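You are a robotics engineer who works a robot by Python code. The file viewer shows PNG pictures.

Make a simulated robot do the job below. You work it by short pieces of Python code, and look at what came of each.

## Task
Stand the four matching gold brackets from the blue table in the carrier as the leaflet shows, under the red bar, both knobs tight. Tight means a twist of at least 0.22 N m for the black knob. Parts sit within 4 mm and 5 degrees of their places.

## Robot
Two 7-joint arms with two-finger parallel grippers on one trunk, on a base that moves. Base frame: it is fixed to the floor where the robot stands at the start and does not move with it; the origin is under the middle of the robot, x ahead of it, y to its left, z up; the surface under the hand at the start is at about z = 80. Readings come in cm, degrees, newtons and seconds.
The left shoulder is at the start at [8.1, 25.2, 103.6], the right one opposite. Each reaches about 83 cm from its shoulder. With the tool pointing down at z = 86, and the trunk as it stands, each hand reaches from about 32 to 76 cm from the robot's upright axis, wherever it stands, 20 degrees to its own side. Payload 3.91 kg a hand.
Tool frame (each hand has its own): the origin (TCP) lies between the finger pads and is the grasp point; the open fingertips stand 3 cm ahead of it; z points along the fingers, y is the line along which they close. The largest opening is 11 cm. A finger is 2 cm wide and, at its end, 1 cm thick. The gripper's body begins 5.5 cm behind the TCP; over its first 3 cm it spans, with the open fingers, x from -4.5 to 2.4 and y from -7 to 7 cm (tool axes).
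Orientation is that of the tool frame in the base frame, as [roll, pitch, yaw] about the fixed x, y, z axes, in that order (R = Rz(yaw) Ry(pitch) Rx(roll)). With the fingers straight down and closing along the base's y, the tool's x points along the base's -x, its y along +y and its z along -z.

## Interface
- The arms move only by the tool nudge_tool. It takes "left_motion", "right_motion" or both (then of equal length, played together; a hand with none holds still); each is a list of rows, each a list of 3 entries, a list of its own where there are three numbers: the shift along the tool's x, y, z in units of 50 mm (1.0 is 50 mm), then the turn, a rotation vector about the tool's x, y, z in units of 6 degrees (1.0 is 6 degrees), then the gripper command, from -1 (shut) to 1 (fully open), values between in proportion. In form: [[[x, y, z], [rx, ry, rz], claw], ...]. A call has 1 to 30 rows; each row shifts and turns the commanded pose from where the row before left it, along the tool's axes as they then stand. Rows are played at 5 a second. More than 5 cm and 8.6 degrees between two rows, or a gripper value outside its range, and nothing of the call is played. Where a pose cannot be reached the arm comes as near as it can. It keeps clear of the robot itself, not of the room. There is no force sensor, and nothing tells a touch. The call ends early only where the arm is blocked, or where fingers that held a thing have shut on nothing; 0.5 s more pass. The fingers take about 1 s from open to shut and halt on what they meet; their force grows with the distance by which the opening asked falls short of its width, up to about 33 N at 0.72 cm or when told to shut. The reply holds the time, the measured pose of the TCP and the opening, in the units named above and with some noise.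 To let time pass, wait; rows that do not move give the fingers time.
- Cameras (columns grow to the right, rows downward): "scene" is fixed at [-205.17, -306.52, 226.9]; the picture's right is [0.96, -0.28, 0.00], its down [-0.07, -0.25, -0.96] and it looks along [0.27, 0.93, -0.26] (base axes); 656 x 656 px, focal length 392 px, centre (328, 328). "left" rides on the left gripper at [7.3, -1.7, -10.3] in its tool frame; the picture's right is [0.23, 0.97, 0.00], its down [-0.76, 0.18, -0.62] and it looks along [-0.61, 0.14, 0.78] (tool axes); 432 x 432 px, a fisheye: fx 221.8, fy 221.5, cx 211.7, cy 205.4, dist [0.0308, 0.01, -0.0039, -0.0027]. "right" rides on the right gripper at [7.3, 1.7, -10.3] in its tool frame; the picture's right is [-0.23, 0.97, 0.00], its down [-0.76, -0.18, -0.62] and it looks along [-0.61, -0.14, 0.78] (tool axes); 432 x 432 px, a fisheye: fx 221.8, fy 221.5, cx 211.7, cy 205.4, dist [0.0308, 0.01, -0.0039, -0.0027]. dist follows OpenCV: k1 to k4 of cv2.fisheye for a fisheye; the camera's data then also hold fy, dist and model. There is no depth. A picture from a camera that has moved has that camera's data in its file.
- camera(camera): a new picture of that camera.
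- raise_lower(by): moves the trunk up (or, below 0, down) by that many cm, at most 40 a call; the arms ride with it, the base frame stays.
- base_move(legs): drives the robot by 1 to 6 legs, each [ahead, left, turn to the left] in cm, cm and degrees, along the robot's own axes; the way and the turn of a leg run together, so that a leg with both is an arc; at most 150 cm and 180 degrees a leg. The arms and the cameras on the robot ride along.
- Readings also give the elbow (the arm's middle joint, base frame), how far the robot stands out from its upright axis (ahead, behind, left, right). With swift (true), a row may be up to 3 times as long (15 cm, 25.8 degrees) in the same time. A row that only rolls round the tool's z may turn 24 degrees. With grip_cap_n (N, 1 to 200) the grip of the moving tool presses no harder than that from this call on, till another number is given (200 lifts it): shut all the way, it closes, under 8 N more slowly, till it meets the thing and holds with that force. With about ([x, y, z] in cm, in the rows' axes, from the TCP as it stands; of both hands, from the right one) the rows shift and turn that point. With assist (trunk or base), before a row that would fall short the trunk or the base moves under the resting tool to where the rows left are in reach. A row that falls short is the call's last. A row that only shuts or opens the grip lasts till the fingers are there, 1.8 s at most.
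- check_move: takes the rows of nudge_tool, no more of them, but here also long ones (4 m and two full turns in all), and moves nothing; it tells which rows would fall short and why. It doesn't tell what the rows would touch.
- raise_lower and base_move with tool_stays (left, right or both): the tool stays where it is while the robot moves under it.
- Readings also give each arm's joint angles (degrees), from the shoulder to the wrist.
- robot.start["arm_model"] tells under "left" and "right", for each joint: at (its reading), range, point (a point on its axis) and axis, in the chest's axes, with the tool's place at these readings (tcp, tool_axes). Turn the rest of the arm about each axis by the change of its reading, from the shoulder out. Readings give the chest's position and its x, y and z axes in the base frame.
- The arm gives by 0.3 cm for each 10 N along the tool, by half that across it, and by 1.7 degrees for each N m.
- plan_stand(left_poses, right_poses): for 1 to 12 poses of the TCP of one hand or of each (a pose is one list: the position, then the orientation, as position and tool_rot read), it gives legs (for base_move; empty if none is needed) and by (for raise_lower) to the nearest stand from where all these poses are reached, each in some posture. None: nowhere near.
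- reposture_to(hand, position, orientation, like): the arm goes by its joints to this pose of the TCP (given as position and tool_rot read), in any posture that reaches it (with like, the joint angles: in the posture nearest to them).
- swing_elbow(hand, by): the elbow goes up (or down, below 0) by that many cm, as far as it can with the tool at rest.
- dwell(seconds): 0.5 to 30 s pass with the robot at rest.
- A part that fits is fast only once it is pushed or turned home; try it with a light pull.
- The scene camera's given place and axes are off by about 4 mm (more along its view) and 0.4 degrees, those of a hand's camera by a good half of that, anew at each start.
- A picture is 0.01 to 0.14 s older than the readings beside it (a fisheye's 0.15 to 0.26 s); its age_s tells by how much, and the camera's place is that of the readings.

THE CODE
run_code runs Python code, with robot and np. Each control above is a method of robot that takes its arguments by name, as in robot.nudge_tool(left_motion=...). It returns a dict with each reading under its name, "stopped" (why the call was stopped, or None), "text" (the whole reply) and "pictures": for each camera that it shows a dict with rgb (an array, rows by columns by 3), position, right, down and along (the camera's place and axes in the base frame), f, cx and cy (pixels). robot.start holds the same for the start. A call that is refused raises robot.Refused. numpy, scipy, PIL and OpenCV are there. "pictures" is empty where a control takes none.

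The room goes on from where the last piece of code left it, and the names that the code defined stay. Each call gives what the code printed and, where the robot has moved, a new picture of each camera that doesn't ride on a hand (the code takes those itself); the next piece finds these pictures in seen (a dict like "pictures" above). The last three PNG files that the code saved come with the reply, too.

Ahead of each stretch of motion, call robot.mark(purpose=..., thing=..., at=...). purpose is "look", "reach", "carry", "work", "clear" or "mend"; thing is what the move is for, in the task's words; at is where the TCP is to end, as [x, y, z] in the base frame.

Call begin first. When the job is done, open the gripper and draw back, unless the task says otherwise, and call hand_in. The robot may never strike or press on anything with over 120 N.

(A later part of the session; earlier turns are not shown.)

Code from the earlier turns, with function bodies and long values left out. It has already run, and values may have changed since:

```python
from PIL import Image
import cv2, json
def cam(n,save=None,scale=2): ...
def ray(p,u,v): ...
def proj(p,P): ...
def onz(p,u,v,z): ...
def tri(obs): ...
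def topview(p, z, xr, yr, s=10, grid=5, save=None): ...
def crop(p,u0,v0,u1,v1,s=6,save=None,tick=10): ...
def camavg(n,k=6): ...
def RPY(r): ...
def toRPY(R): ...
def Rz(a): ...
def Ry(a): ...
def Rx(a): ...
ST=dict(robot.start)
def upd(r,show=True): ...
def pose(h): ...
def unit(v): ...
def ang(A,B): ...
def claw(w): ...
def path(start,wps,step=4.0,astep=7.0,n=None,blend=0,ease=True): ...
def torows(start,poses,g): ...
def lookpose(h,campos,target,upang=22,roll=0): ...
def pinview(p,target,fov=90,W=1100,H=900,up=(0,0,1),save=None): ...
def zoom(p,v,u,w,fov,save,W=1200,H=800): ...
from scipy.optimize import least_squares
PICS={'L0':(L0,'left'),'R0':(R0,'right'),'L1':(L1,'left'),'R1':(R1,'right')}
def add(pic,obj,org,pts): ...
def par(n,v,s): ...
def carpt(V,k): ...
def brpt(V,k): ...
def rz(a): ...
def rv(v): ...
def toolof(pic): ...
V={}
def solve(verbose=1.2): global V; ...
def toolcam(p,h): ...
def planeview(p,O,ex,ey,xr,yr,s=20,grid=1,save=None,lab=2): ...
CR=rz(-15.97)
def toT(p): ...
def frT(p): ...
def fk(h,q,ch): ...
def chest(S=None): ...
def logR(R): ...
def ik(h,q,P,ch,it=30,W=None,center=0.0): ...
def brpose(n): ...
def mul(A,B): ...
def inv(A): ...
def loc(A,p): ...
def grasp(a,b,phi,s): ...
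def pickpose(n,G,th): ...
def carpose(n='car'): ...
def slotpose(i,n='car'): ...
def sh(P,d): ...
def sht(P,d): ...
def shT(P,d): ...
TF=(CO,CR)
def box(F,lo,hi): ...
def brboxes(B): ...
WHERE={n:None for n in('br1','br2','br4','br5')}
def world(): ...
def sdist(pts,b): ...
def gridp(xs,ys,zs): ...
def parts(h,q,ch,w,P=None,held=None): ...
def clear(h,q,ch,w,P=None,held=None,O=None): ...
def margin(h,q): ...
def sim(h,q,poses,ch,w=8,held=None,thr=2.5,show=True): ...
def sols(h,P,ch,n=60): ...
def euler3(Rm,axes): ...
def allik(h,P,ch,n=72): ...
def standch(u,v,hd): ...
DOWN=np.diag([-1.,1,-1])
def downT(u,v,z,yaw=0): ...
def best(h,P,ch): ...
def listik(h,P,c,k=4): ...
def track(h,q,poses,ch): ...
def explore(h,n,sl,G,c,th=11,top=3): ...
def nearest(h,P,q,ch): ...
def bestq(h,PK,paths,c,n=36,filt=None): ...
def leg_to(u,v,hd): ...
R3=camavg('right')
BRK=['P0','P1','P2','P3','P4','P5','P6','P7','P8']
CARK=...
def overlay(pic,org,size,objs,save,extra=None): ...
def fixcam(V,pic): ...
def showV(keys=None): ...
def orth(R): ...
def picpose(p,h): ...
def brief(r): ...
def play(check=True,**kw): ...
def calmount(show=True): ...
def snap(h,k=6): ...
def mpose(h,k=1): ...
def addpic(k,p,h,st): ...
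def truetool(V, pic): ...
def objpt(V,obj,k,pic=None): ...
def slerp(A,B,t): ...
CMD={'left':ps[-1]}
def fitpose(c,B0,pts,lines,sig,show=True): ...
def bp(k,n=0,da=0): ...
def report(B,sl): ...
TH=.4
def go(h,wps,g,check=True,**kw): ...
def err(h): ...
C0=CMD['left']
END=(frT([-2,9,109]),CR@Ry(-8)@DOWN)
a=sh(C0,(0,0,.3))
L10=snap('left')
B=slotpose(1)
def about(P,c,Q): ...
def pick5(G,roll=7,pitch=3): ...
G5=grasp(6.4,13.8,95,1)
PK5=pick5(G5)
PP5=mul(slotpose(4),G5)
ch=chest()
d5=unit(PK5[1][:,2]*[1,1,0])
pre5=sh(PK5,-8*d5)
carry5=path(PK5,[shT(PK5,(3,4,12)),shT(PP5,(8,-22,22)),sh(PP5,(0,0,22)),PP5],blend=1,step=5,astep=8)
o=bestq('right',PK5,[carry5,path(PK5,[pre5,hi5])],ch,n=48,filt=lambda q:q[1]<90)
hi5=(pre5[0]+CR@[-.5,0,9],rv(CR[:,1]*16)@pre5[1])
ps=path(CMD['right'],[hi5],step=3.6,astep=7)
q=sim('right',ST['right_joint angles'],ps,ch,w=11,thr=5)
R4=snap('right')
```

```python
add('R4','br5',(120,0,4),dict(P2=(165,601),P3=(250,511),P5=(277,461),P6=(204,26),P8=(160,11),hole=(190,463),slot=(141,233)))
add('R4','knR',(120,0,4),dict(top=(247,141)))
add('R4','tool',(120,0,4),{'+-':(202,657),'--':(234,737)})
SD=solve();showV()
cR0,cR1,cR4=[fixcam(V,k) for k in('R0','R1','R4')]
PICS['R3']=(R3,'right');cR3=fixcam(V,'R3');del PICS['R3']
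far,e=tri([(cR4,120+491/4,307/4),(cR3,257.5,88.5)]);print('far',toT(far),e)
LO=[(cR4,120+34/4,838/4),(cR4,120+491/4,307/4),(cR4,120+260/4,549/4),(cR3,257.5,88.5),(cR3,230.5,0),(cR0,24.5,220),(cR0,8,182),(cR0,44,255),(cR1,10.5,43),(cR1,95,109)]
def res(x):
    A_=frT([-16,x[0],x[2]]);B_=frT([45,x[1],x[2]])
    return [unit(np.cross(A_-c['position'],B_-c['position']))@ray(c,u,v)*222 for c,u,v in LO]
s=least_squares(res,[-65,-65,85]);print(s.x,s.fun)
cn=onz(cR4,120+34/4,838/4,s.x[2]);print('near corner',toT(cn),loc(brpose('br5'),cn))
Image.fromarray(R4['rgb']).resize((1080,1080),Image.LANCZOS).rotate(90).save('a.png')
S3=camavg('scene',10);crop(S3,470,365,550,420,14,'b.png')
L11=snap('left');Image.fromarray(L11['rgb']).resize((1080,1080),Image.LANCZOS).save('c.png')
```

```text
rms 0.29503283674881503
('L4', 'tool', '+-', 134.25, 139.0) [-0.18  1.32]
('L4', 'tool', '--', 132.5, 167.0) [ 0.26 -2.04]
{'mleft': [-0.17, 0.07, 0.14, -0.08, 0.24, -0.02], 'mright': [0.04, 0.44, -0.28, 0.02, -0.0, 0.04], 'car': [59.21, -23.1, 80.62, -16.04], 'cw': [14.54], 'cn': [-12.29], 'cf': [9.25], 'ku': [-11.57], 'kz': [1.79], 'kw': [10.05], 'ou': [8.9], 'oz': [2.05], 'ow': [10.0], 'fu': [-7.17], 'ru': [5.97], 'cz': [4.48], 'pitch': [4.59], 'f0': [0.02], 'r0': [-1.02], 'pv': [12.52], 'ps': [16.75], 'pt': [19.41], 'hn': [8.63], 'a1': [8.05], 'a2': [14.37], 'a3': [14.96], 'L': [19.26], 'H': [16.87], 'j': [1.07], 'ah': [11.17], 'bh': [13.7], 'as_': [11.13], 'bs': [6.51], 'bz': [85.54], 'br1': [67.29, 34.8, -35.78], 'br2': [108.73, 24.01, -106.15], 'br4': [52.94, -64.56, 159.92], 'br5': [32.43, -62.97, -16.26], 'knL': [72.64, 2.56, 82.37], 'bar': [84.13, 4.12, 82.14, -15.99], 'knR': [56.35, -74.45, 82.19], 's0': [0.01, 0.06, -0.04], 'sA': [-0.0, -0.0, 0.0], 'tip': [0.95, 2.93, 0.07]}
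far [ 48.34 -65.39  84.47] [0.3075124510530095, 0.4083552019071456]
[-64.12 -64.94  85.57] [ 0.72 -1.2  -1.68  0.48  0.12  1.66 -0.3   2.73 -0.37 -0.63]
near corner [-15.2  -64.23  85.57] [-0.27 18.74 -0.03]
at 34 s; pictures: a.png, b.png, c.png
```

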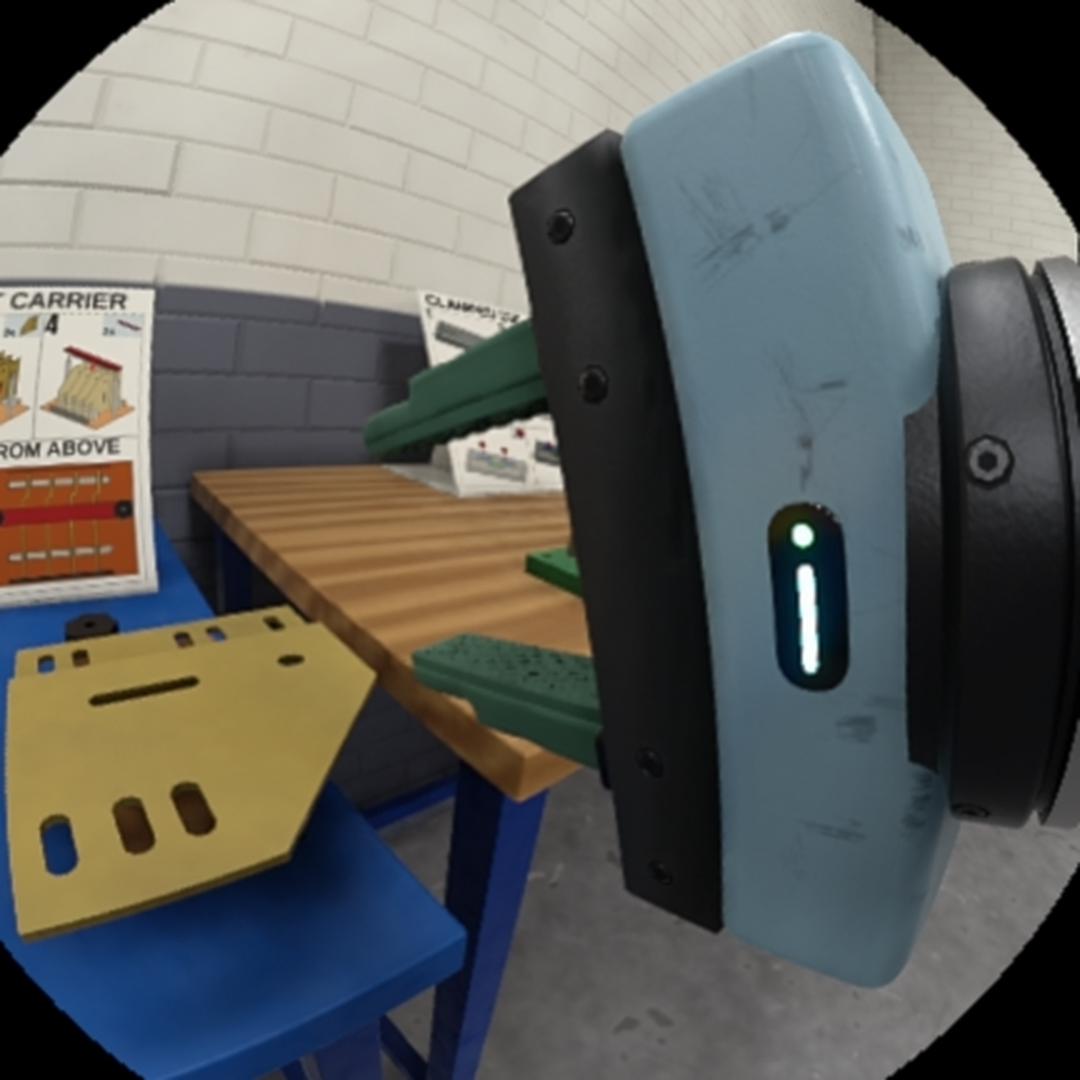

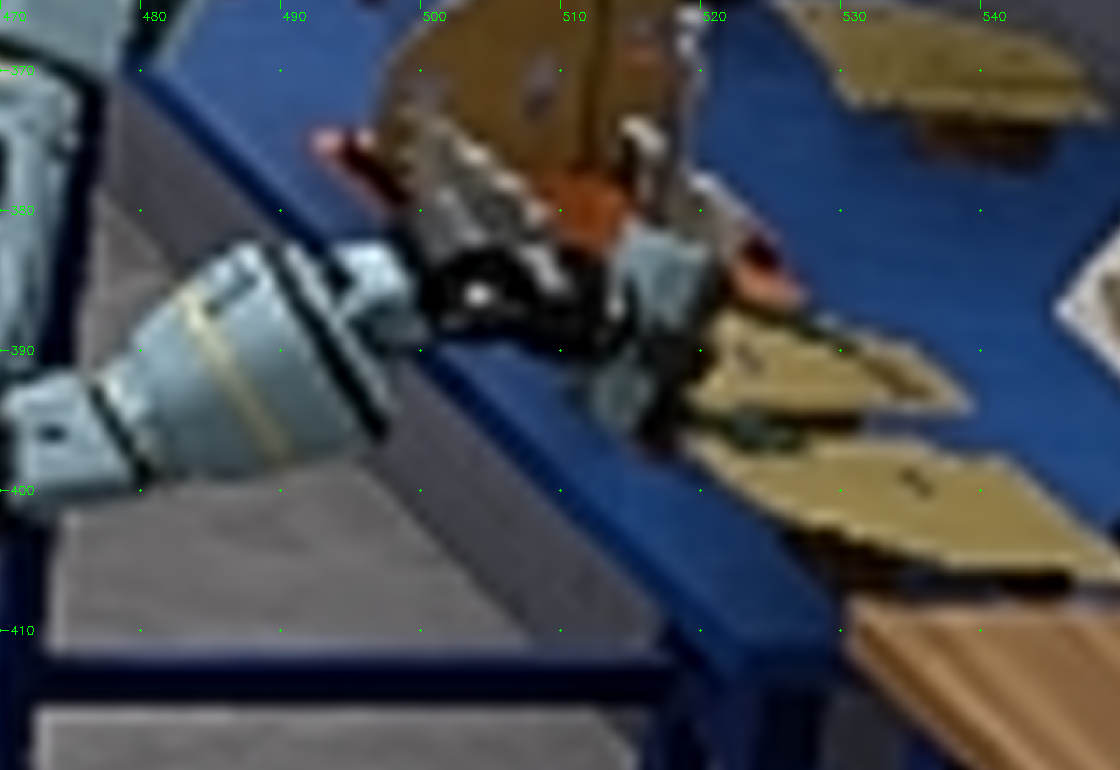

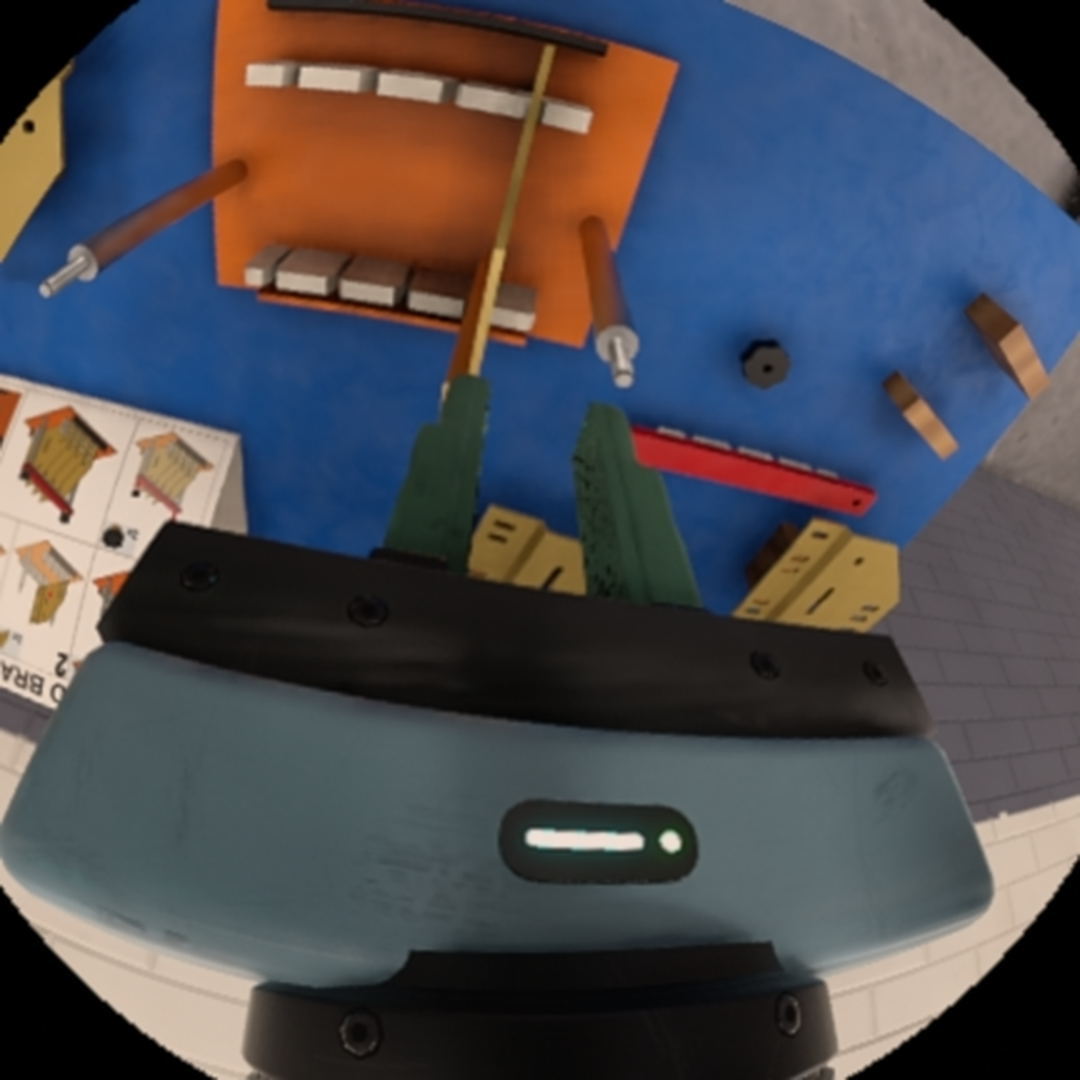

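```python
cL5,cL6,cL4=[fixcam(V,k) for k in('L5','L6','L4')]
B1=brpose('br1');B5=brpose('br5')
for z in(80.0,80.15):
    print(z,[loc(B1,onz(cL5,40+x/4,y/4,z)).round(2) for x,y in[(270,295),(295,424),(492,135),(491,490)]],loc(B1,onz(cL4,40+97/4,160/4,z)),loc(B1,onz(cL6,40+347/4,703/4,z)))
    print([loc(B5,onz(cR0,u,v,z)).round(2) for u,v in[(46.3,127.5),(49.5,137),(57,165),(59.5,172)]])
X=[B5[0]+B5[1]@np.array(p) for p in[(5.4,11.8,5.5),(7.8,11.8,5.5),(5.4,11.8,.4),(0,8.6,0),(8.05,16.9,0)]]
print([((proj(S3,x)-[470,365])*14).round() for x in X])
```

```text
80.0 [array([ 5.34, 11.88,  5.54]), array([ 7.79, 11.84,  5.54]), array([5.35, 3.88, 5.54]), array([15.55,  3.77,  5.54])] [ 5.17 11.9   5.54] [16.44 11.3   5.54]
[array([5.2 , 2.89, 5.54]), array([7.76, 2.67, 5.54]), array([15.73,  2.98,  5.54]), array([17.88,  2.91,  5.54])]
80.15 [array([ 5.23, 12.07,  5.39]), array([ 7.62, 12.03,  5.39]), array([5.24, 4.21, 5.39]), array([15.25,  4.11,  5.39])] [ 5.09 12.02  5.39] [16.16 11.47  5.39]
[array([5.16, 2.76, 5.39]), array([7.7 , 2.54, 5.39]), array([15.65,  2.84,  5.39]), array([17.79,  2.78,  5.39])]
[array([859., 618.]), array([901., 618.]), array([871., 538.]), array([752., 507.]), array([964., 571.])]
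at 34 s; pictures: none, as the robot has not moved
```

```python
_world=world
def world():
    O=_world();O['wood']=[box(TF,(-15.6,-200,81.5),(47,-64.2,85.7))];return O
def sync(h,pic=None,k=.6):
    P=truetool(V,pic) if pic else mpose(h);Pr=pose(h);C=CMD[h]
    CMD[h]=(C[0]+k*((P[0]*2+Pr[0])/3-C[0]),slerp(C[1],slerp(P[1],Pr[1],.4),k))
print((truetool(V,'R4')[0]-CMD['right'][0])@CR)
sync('right','R4')
PK5=pick5(G5);pre5=sh(PK5,-7*d5)
ps=path(CMD['right'],[pre5,PK5],step=2,astep=5,blend=.8)
q=sim('right',ST['right_joint angles'],ps,chest(),w=5.4,thr=3)
r=go('right',[pre5,PK5],claw(5.4),step=2,astep=5,blend=.8)
R5=snap('right');addpic('R5',R5,'right','sA')
overlay('R5',(0,0,3),(432,330),['br5'],'a.png')
```

```text
[-0.24 -0.15 -0.06]
 q [  9.  22.  28. 107.  61. -15.  50.] err 0.000 marg 11.0 J4 jstep 10 elbowT [-57. -49.  85.] {('finger', 'table'): 2.4, ('finger', 'supbr5'): 0.7, ('finger', 'br5'): 1.0, ('body', 'table'): 1.1, ('body', 'wood'): 0.4, ('body', 'br5'): 1.0, ('cam', 'br5'): 1.9}
t 36.2 stopped None
left [ -1.93   8.95 108.9 ] [-179.9, 7.9, 164.0] w 2.61 [126.6, 25.0, -83.0, 77.7, 91.1, -97.8, 48.0] elb [-26.  30. 121.]
right [ -8.41 -59.21  86.76] [92.5, 7.3, 69.2] w 5.39 [8.8, 22.6, 28.3, 107.2, 60.6, -14.9, 50.7] elb [-57. -49.  85.]
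  > right joints allow a turn about the tool's z of: [230.0, -360.0]
right meas-cmd (table axes) [ 0.09 -0.09  0.01] rot [-0.02  0.13  0.18]
R5 (0, 0, 3) {'br5.P1': (392, 604), 'br5.P2': (604, 629), 'br5.P3': (618, 490), 'br5.P4': (586, 483), 'br5.P5': (597, 424), 'br5.hole': (596, 454), 'br5.slot': (550, 163)}
at 36 s; pictures: scene, a.png
```

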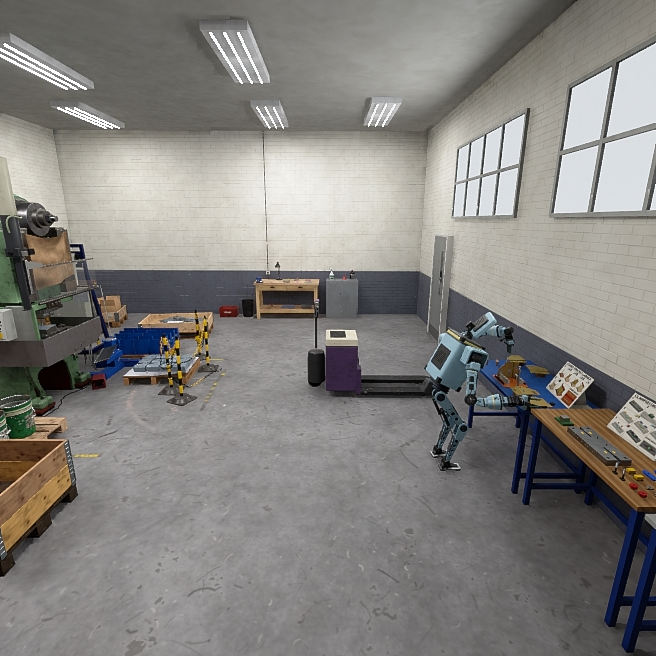

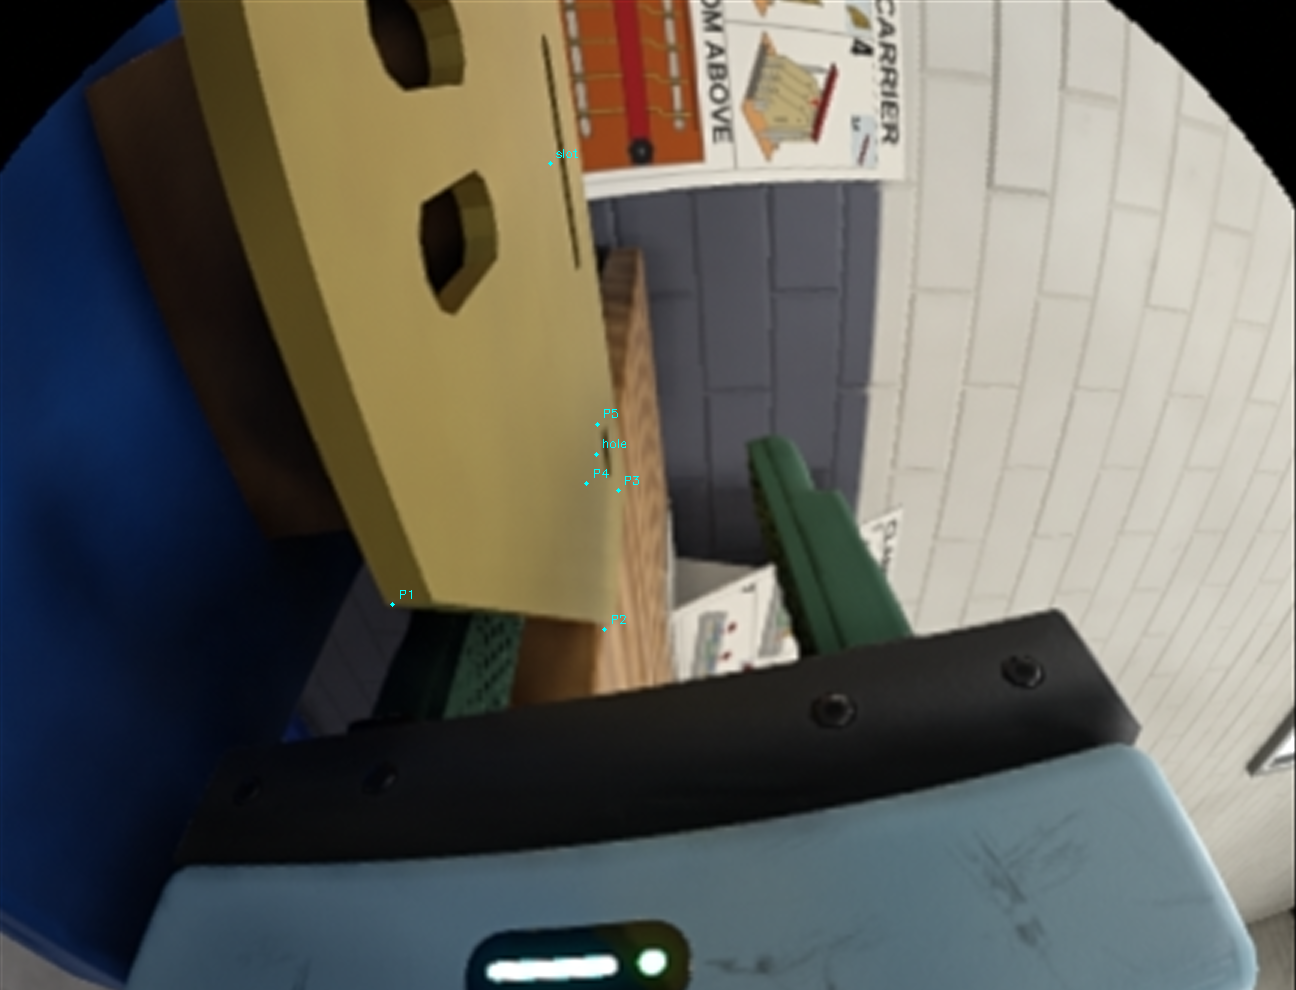

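```python
add('R5','br5',(0,0,3),dict(P1=(433,602),P2=(614,625),P3=(624,487),hole=(607,451),slot=(563,160)))
C0=CMD['right'];ps=path(C0,[sh(C0,(0,0,.4))],n=5,ease=False);ps+=[ps[-1]]
r=play(right_motion=torows(C0,ps,[claw(w) for w in(4.3,3.2,2.2,1.2,0,0)]));CMD['right']=ps[-1];err('right')
R6=snap('right');addpic('R6',R6,'right','sA');WHERE['br5']='hand'
B=mul(picpose(R6,'right'),inv(G5))
overlay('R6',(0,0,3),(432,330),[],'a.png',{k:B[0]+B[1]@brpt(V,k) for k in BRK+['hole','slot']})
```

```text
t 38.9 stopped None
left [ -1.93   8.96 108.89] [180.0, 7.8, 164.0] w 2.61 [126.5, 25.0, -83.0, 77.7, 91.1, -97.8, 48.0] elb [-26.  30. 121.]
right [ -8.3  -59.11  87.04] [91.4, 6.3, 69.3] w 0.41 [8.5, 23.1, 27.9, 107.2, 62.4, -13.6, 50.7] elb [-57. -49.  85.]
  > right joints allow a turn about the tool's z of: [240.0, -360.0]
right meas-cmd (table axes) [-0.03 -0.24  0.05] rot [ 1.   -0.95  0.24]
R6 (0, 0, 3) {'P1': (524, 593), 'P2': (670, 620), 'P3': (658, 483), 'P4': (625, 480), 'P5': (624, 422), 'hole': (638, 447), 'slot': (560, 162)}
at 39 s; pictures: scene, a.png
```

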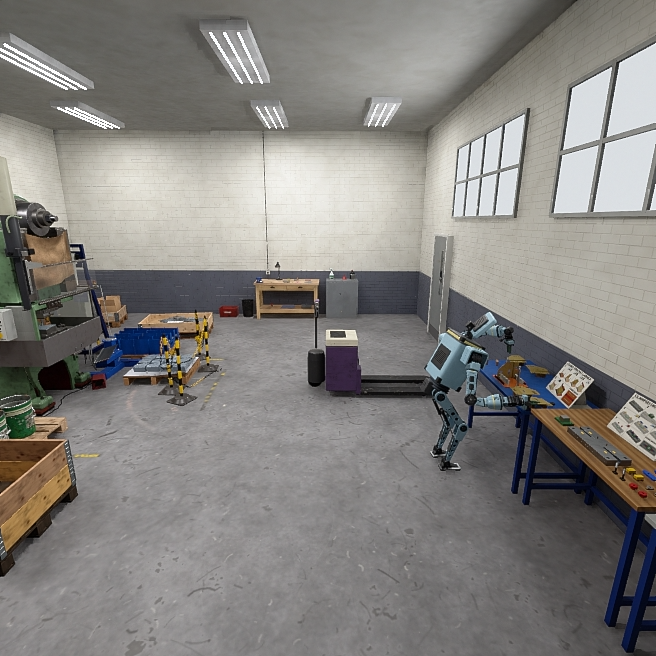

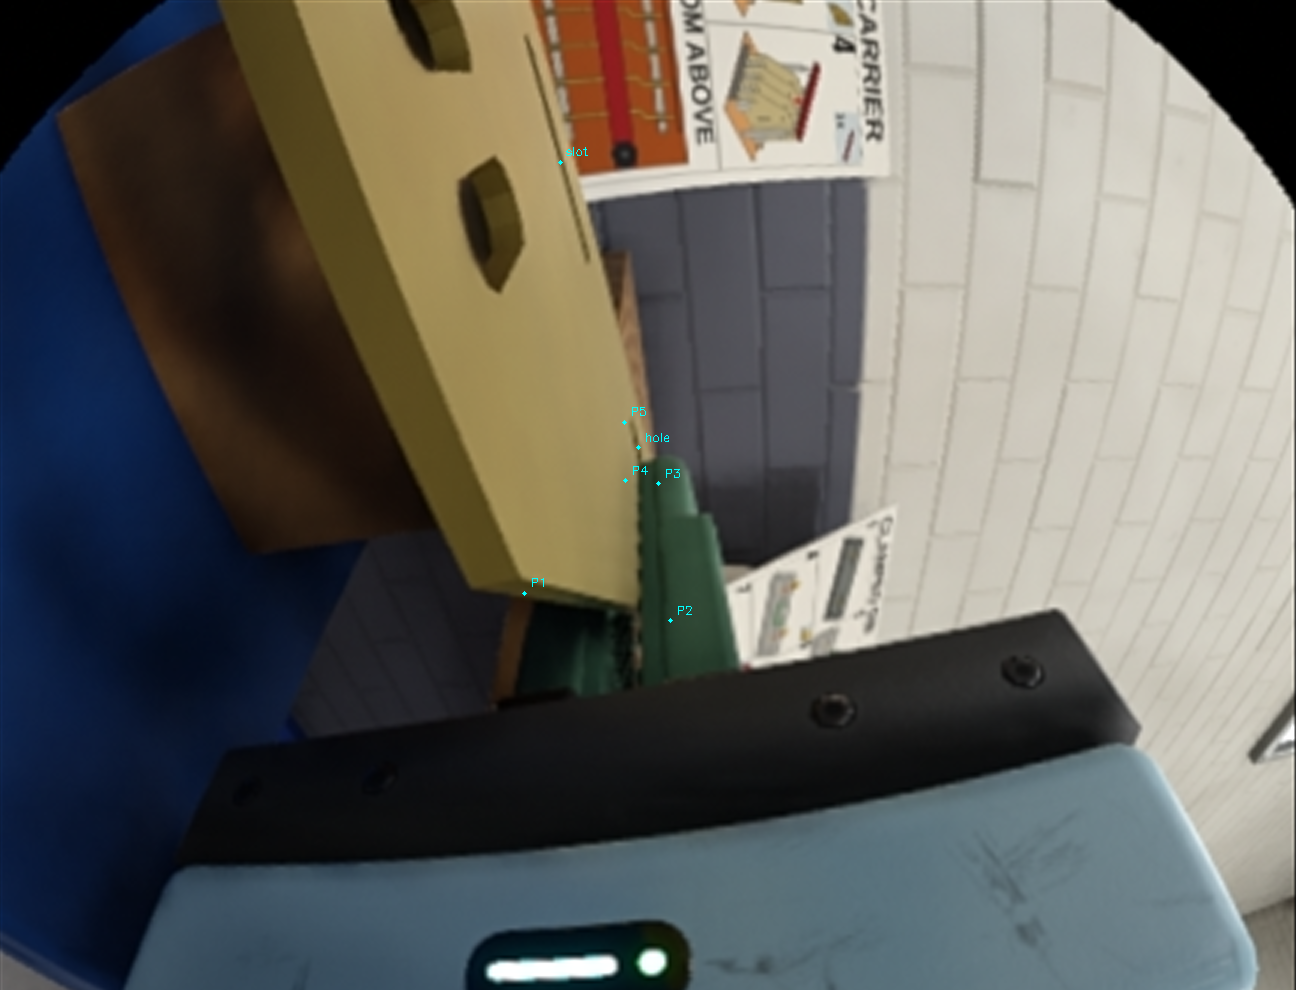

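```python
SD=solve();showV(['car','mright','br5','bz','pR4','pR5'])
C0=CMD['right'];B5=brpose('br5');PP5=mul(slotpose(4),G5)
PP5c=about(PP5,PP5[0],rv(-CR[:,1]*.9))   # allow for the sag
piv=B5[0]+B5[1]@np.array([0,2.8,TH])
W0=sh(about(C0,piv,rv(-B5[1][:,0]*8)),CR@[0,.3,1.3])
W1=sh(about(C0,piv,rv(-B5[1][:,0]*35)),CR@[.5,.6,3.5])
W2=(frT([-3,-44,108]),slerp(W1[1],PP5c[1],.75))
wps=[W0,W1,W2,shT(PP5c,(5,-17,23.2)),sh(PP5c,(0,0,23.5)),sh(PP5c,(0,0,7))]
ps=path(C0,wps,step=3.4,astep=7,blend=1.1);print(len(ps))
q=sim('right',ST['right_joint angles'],ps,chest(),w=.4,held=G5,thr=4)
print(robot.check_move(right_motion=torows(C0,ps,-1))['text'])
```

```text
rms 0.2946823635220231
('L4', 'tool', '+-', 134.25, 139.0) [-0.18  1.24]
('L4', 'tool', '--', 132.5, 167.0) [ 0.25 -2.13]
{'car': [59.17, -23.1, 80.7, -15.99], 'mright': [-0.01, 0.45, -0.34, 0.01, 0.13, 0.02], 'br5': [32.41, -62.98, -16.05], 'bz': [85.63]}
28
 q [ 47.  -4. -46. 108. -61. -61.  53.] err 0.000 marg 11.0 J2 jstep 6 elbowT [-38. -29.  84.] {('finger', 'supbr5'): 1.3, ('body', 'table'): 2.6, ('body', 'wood'): 0.4, ('held', 'wood'): 2.4, ('held', 'carrier'): 2.3, ('held', 'posts'): 3.7, ('held', 'supbr5'): 0.4}
every row is in reach
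at 39 s; pictures: scene
```

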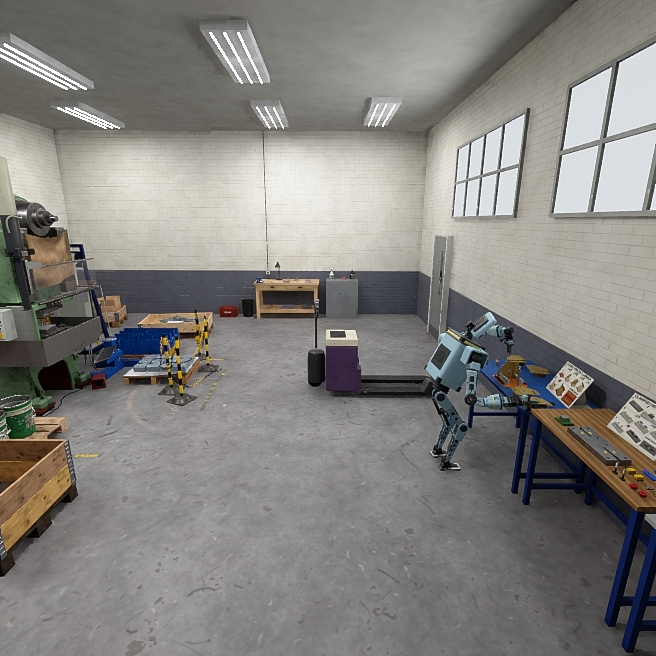

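```python
robot.mark(purpose='carry',thing='gold bracket (right corner) to the rightmost slot',at=PP5[0].tolist())
r=go('right',wps,-1,step=3.4,astep=7,blend=1.1)
R7=snap('right');addpic('R7',R7,'right','sA');L12=snap('left');addpic('L12',L12,'left','sA')
B=mul(picpose(R7,'right'),inv(G5));report(B,4)
ex={k:B[0]+B[1]@brpt(V,k) for k in BRK+['hole','slot']}
overlay('R7',(0,0,3),(432,330),['car'],'a.png',ex)
overlay('L12',(10,0,5),(260,200),['car'],'b.png',ex)
```

```text
t 45.5 stopped None
left [ -1.85   8.91 108.91] [180.0, 7.8, 164.0] w 2.61 [126.5, 25.0, -83.0, 77.7, 91.1, -97.8, 48.0] elb [-26.  30. 121.]
right [ -4.5   -6.49 101.51] [-1.4, 84.3, -17.2] w 0.41 [48.0, -3.2, -46.5, 108.5, -59.8, -61.9, 53.0] elb [-38. -29.  84.]
  > right joints allow a turn about the tool's z of: [50.0, -320.0]
right meas-cmd (table axes) [-0.02  0.08  0.17] rot [-0.06  0.17  0.23]
P0 [ 0.16  7.09 -0.04]
front comb [ 0.16  7.14 -0.06]
rear comb [ 0.16  7.31 -0.11]
top [-0.06  7.23 -0.1 ]
R7 (0, 0, 3) {'car.pRs': (357, 366), 'car.pRt': (400, 455), 'car.pLs': (1278, 236), 'car.pLt': (1263, 321), 'P1': (532, 593), 'P2': (671, 619), 'P3': (658, 483), 'P4': (625, 480), 'P5': (624, 421), 'hole': (639, 447), 'slot': (561, 162)}
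L12 (10, 0, 5) {'car.FL': (1117, 698), 'car.FR': (386, 571), 'car.kR': (487, 8), 'car.kL': (1167, 103), 'car.oL': (1001, 689), 'car.oR': (467, 598), 'car.f1': (1019, 224), 'car.f2': (853, 191), 'car.f3': (690, 169), 'car.f4': (535, 156), 'car.r1': (893, 623), 'car.r2': (755, 597), 'car.r3': (619, 576), 'car.r4': (491, 558), 'car.pRb': (424, 343), 'car.pRs': (115, 530), 'car.pRt': (44, 582), 'car.pLb': (1136, 459), 'car.pLs': (1188, 695), 'car.pLt': (1202, 762), 'P0': (518, 30), 'P1': (336, 22), 'P2': (82, 567), 'P3': (166, 875), 'P4': (132, 891), 'P6': (467, 664), 'P7': (462, 542), 'P8': (493, 528), 'hole': (218, 643), 'slot': (386, 503)}
at 46 s; pictures: scene, a.png, b.png
```

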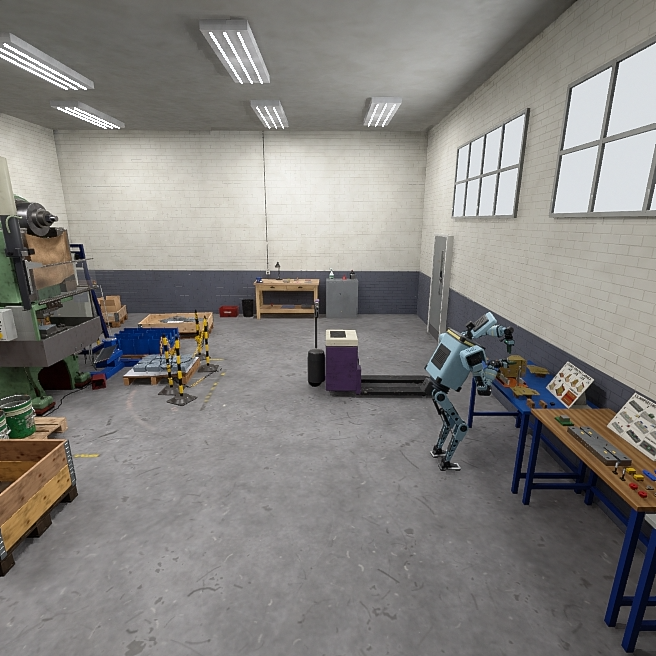

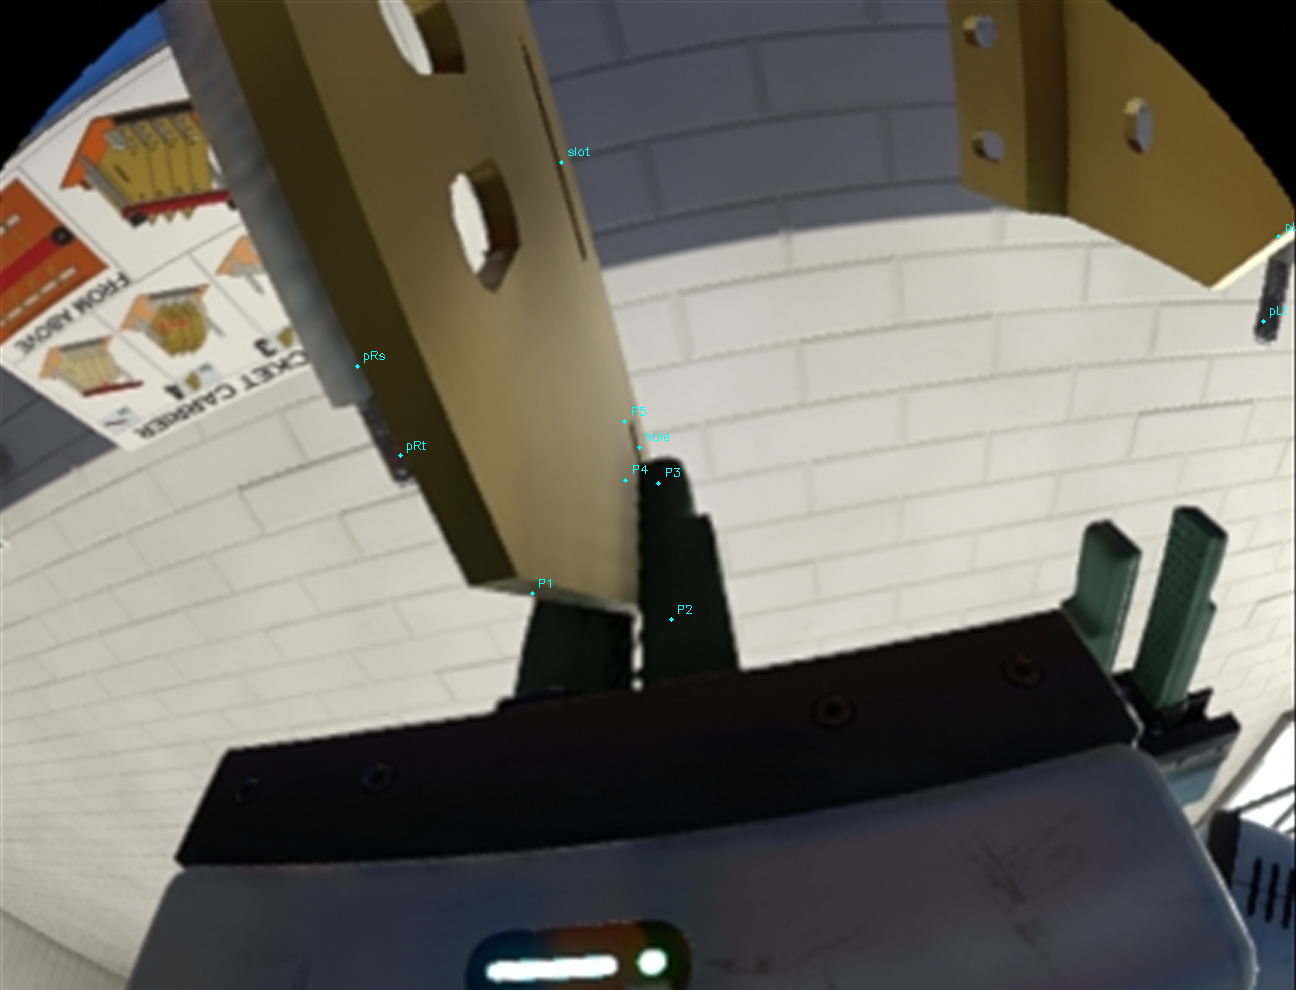

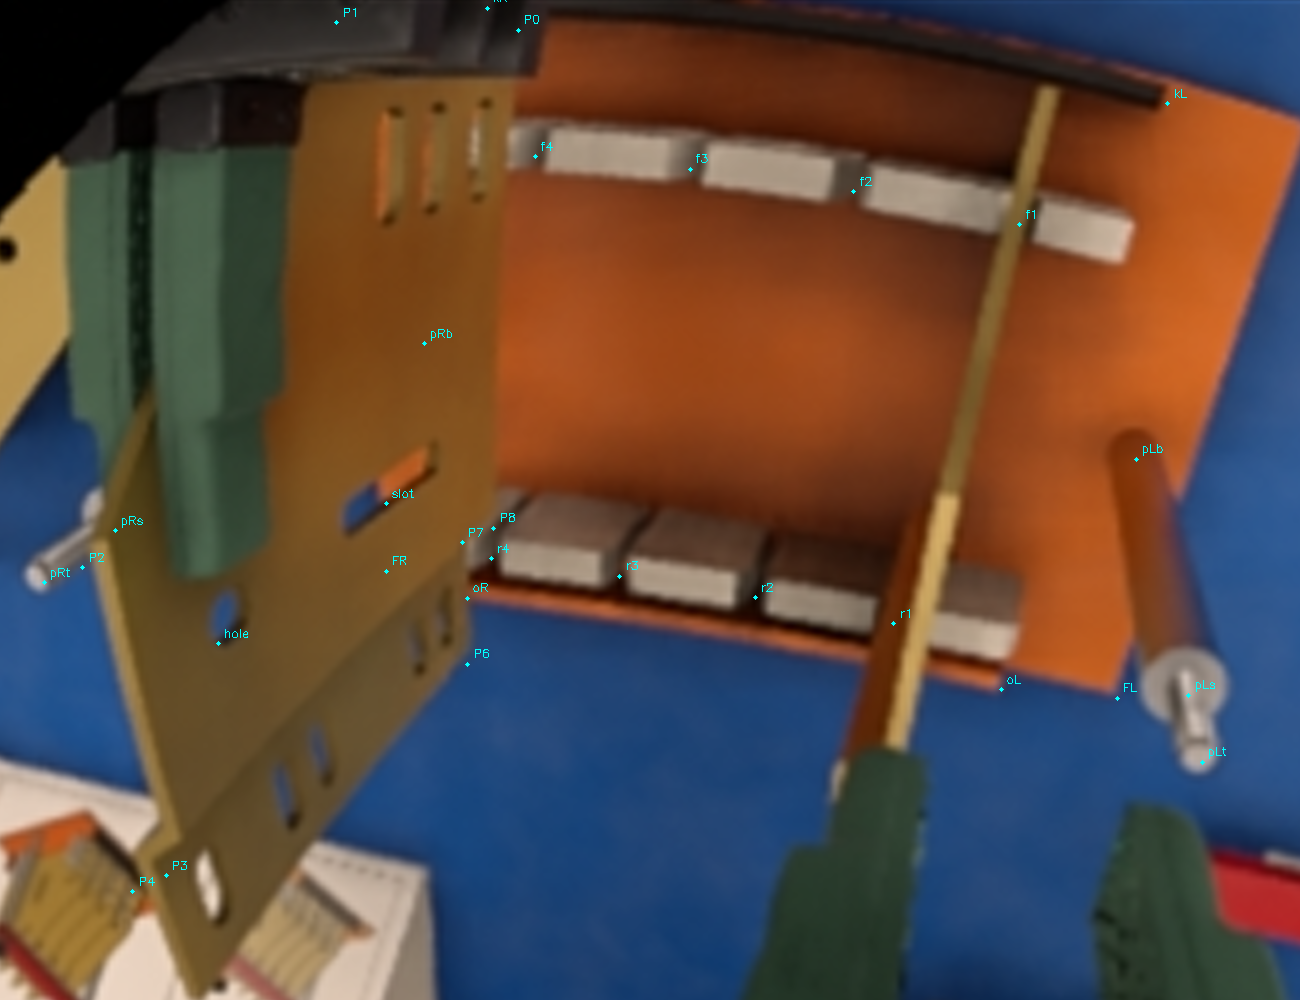

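```python
c=fixcam(V,'L10');c['rgb']=L12['rgb']
def px(org,x,y): return (org[0]+x/org[2],org[1]+y/org[2])
o=(10,0,5)
NS=[(3.26,6.52,0),(3.26,4.43,0),(3.26,1.8,0)]
B=fitpose(c,mul(picpose(R7,'right'),inv(G5)),[(bp('P2'),px(o,112,537),.7),(bp('P3'),px(o,183,838),.6),(bp('P4'),px(o,153,857),.7),(bp('P6'),px(o,468,650),.6),(bp('P8'),px(o,494,515),1),(bp('hole'),px(o,226,616),.5),(bp('slot'),px(o,395,483),.6),(NS[0],px(o,391,165),.5),(NS[1],px(o,434,158),.5),(NS[2],px(o,481,150),.5)],
 [(bp('P0'),bp('P8'),[px(o,515,80),px(o,503,260),px(o,496,470)])],[.5,.5,.25,.5,.5,2])
report(B,4)
def drawB(c,B,org,size,save,n=0):
    u0,v0,s=org;im=crop(c,u0,v0,u0+size[0],v0+size[1],s,tick=0)
    for k0,k1 in zip(BRK,BRK[1:]+BRK[:1]):
        for t in np.linspace(0,1,7):
            x,y=(proj(c,B[0]+B[1]@(bp(k0,n)*(1-t)+bp(k1,n)*t))-[u0,v0])*s;cv2.circle(im,(int(round(x)),int(round(y))),2 if t==0 else 1,(0,255,255),-1)
    for k in CARK:
        x,y=(proj(c,objpt(V,CARN,k))-[u0,v0])*s;cv2.circle(im,(int(round(x)),int(round(y))),2,(0,255,0),-1)
    Image.fromarray(im).save(save)
CARN='car'
drawB(c,B,(10,0,5),(260,215),'a.png')
```

```text
dx [-0.03 -0.76  0.15 -0.39  0.02  0.18] sd [0.05 0.08 0.07 0.22 0.25 0.24] 
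res [-1.3 -0.1 -0.6  0.4 -1.6 -0.2  0.6 -0.6  0.3 -0.2  3.  -0.  -0.5  1.1  0.2  0.   0.  -0.2 -0.1  0.   0.1 -0.6 -0.2 -0.1 -1.5  0.6 -0.8  0.   0.1]
P0 [0.19 6.3  0.2 ]
front comb [0.19 6.36 0.19]
rear comb [0.18 6.57 0.13]
top [-0.09  6.47  0.02]
at 46 s; pictures: a.png
```

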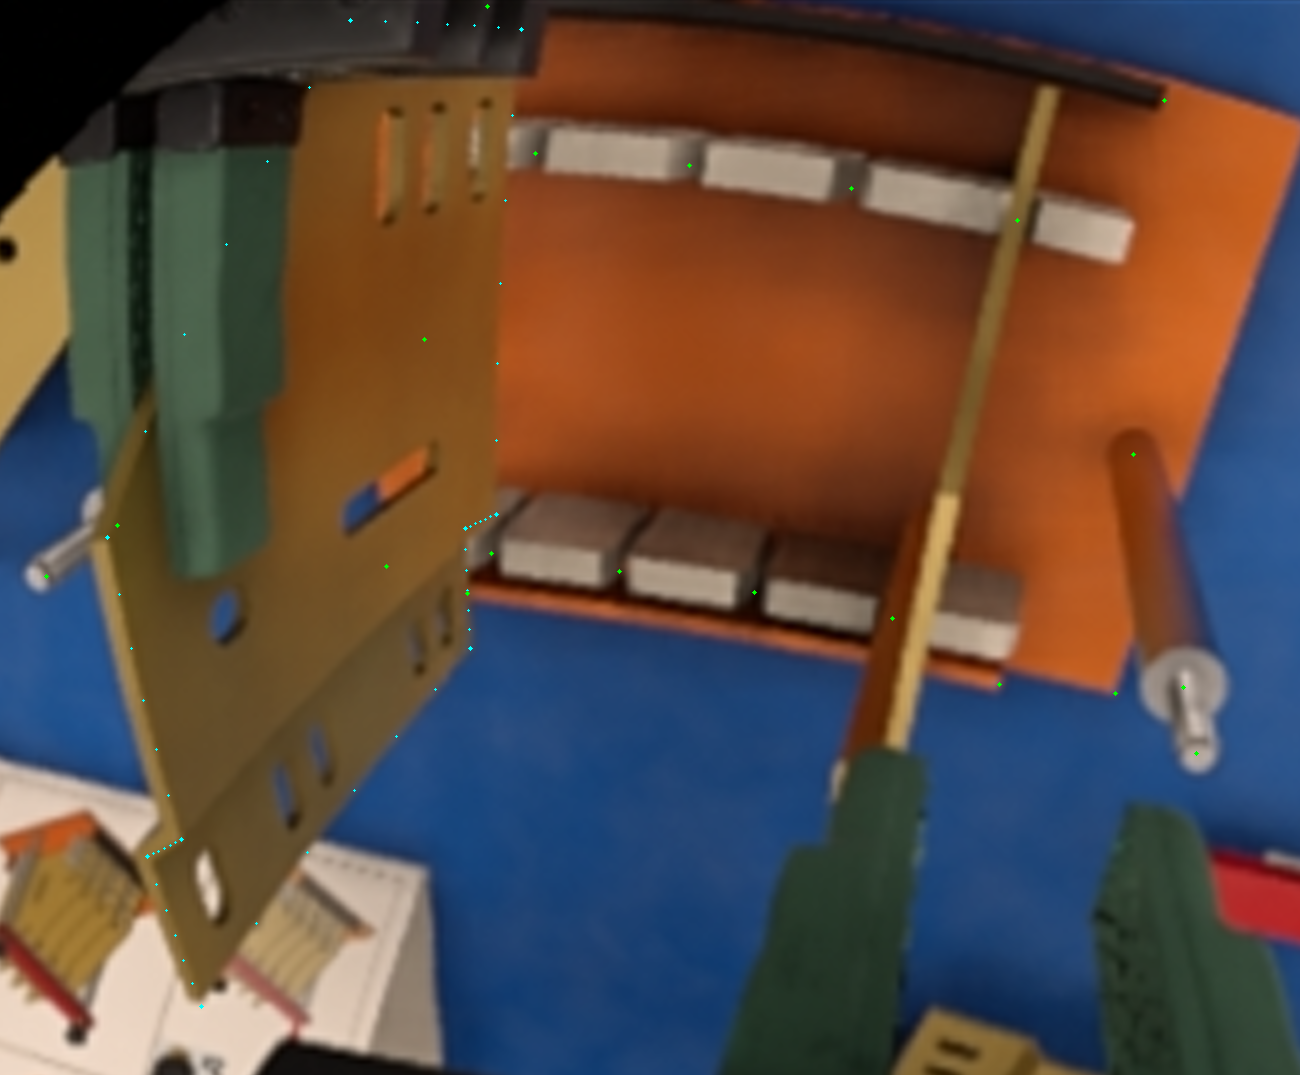

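```python
def corrected(h,B,sl,lift,k=1.0):
    T=sh(slotpose(sl,CARN),(0,0,lift));return mul(mul(T,inv(B)),CMD[h])
HB=mul(inv(picpose(R7,'right')),B)
w1=corrected('right',B,4,5.3);w2=corrected('right',B,4,1.5)
sim('right',ST['right_joint angles'],[w1,w2,sh(w2,(0,0,-1.8))],chest(),w=.4,thr=4)
r=go('right',[w1,w2],-1,step=1.0,blend=.5)
R8=snap('right');L13=snap('left');c['rgb']=L13['rgb']
B=mul(picpose(R8,'right'),HB);report(B,4)
drawB(c,B,(10,0,5),(260,200),'a.png')
```

```text
q [ 44.  -1. -48. 102. -67. -58.  65.] err 0.000 marg 20.0 J2 jstep 7 elbowT [-40. -31.  83.] {('finger', 'posts'): 3.9, ('cam', 'carrier'): 2.3}
t 47.0 stopped None
left [ -1.86   8.89 108.92] [180.0, 7.8, 164.0] w 2.61 [126.5, 25.0, -83.0, 77.7, 91.1, -97.7, 48.0] elb [-26.  30. 121.]
right [-4.5  -6.55 96.54] [-2.2, 85.4, -18.2] w 0.41 [45.1, -1.3, -47.9, 103.9, -64.4, -59.9, 61.3] elb [-39. -31.  83.]
  > right joints allow a turn about the tool's z of: [70.0, -320.0]
right meas-cmd (table axes) [-0.03 -0.03  0.13] rot [-0.62  0.29  0.06]
P0 [-0.05  1.47  0.23]
front comb [-0.05  1.47  0.24]
rear comb [-0.05  1.44  0.28]
top [-0.01  1.45  0.1 ]
at 47 s; pictures: scene, a.png
```

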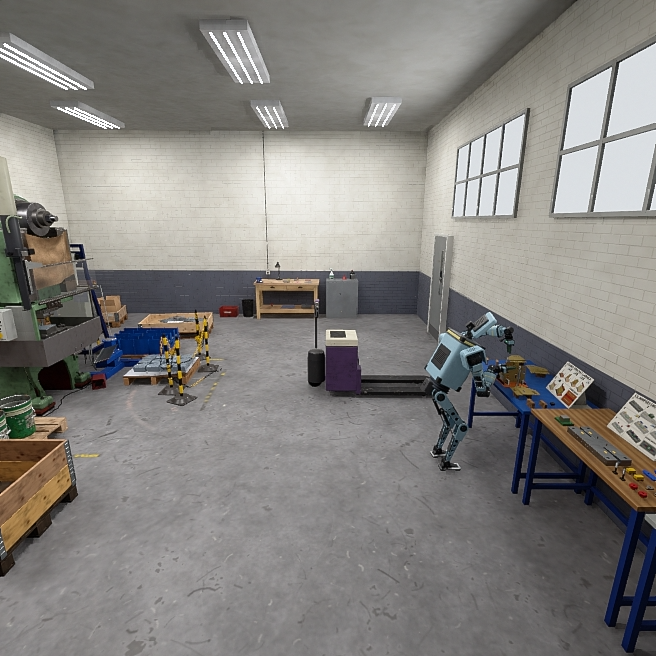

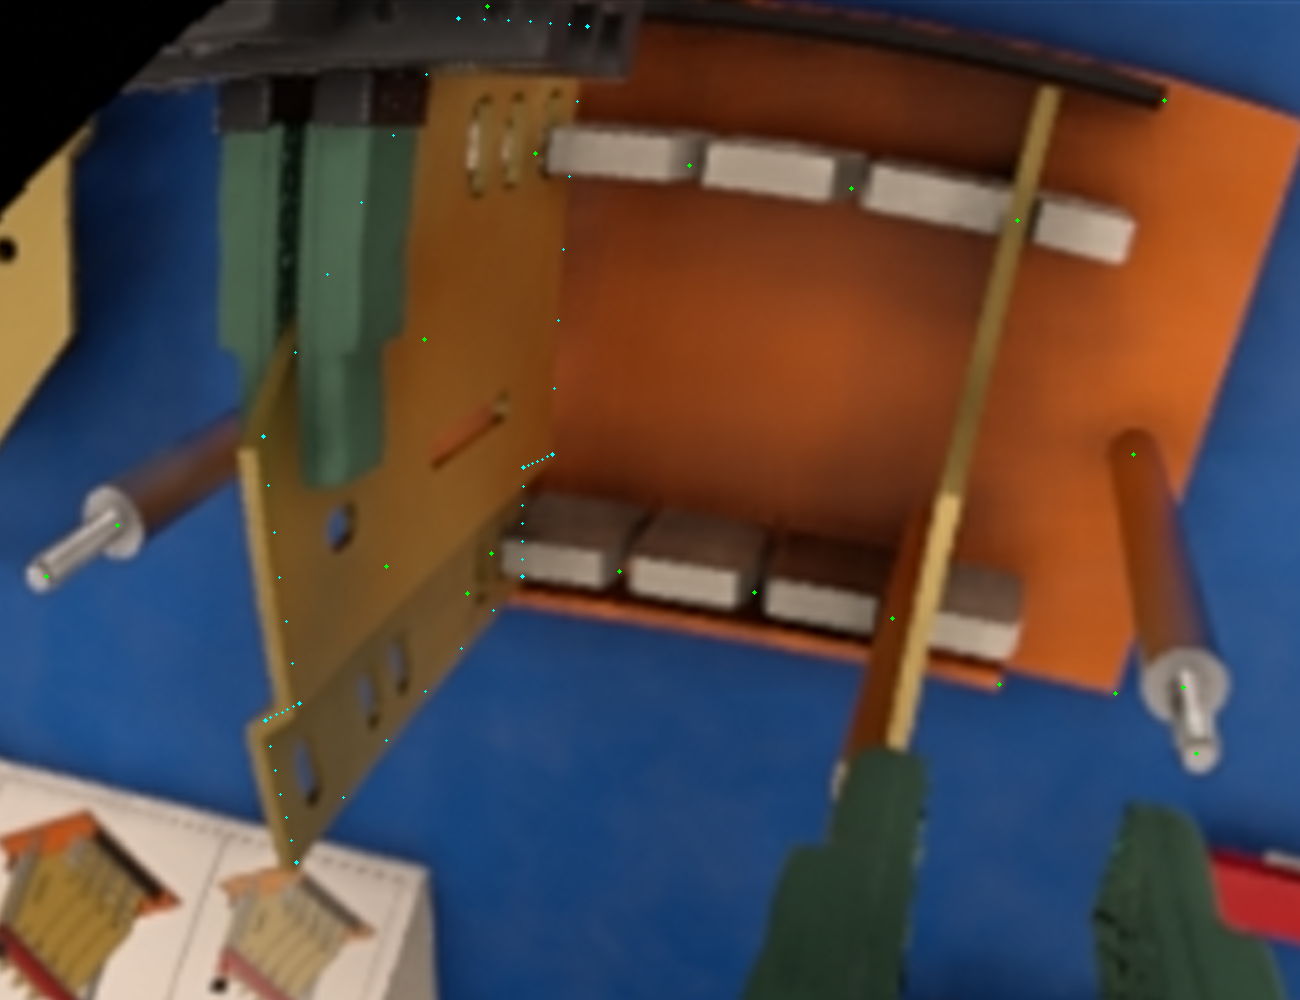

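```python
Bp=sh(slotpose(4),(0,0,1.8))
B=fitpose(c,Bp,[(bp('P2'),px(o,255,451),.6),(bp('P3'),px(o,294,717),.6),(bp('P4'),px(o,261,735),.7),(bp('P5'),px(o,293,873),1),(bp('hole'),px(o,341,526),.5),(bp('slot'),px(o,474,430),.6),(NS[0],px(o,482,146),.5),(NS[1],px(o,515,141),.5)],
 [(bp('P0'),bp('P8'),[px(o,578,90),px(o,563,250)])],[.5,.8,.08,.5,.3,2])
report(B,4)
```

```text
dx [ 0.08  0.09  0.03 -0.09 -0.03 -0.35] sd [0.05 0.09 0.06 0.25 0.25 0.34] 
res [-0.3 -0.7 -0.1  0.1 -0.4 -0.3  0.   0.5  1.4  1.  -0.5 -0.6 -0.4  0.2 -0.2 -0.2  0.3  0.3  0.2  0.1  0.4 -0.2 -0.1 -0.2]
P0 [-0.    1.95  0.05]
front comb [-0.    1.92  0.05]
rear comb [-0.    1.84  0.06]
top [0.1  1.88 0.03]
at 47 s; pictures: none, as the robot has not moved
```

```python
C0=CMD['right'];w=about(shT(C0,(-.05,-.1,-2.15)),C0[0],rv(CR@[-.25,-.2,0]))
r=go('right',[w],-1,step=.7)
R9=snap('right');L14=snap('left');c['rgb']=L14['rgb']
drawB(c,slotpose(4),(10,0,5),(260,200),'a.png')
Image.fromarray(R9['rgb']).resize((1080,1080),Image.LANCZOS).rotate(180).save('b.png')
```

```text
t 48.2 stopped None
left [ -1.87   8.99 108.83] [-179.9, 7.9, 163.9] w 2.61 [126.5, 25.0, -83.0, 77.7, 91.1, -97.7, 48.0] elb [-26.  30. 121.]
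right [-4.58 -6.67 94.76] [-1.2, 84.9, -17.3] w 0.41 [44.1, -0.7, -48.3, 101.8, -67.1, -58.5, 65.1] elb [-40. -31.  84.]
  > right joints allow a turn about the tool's z of: [90.0, -320.0]
right meas-cmd (table axes) [0.13 0.09 0.49] rot [-0.18  0.02  0.2 ]
at 48 s; pictures: scene, a.png, b.png
```

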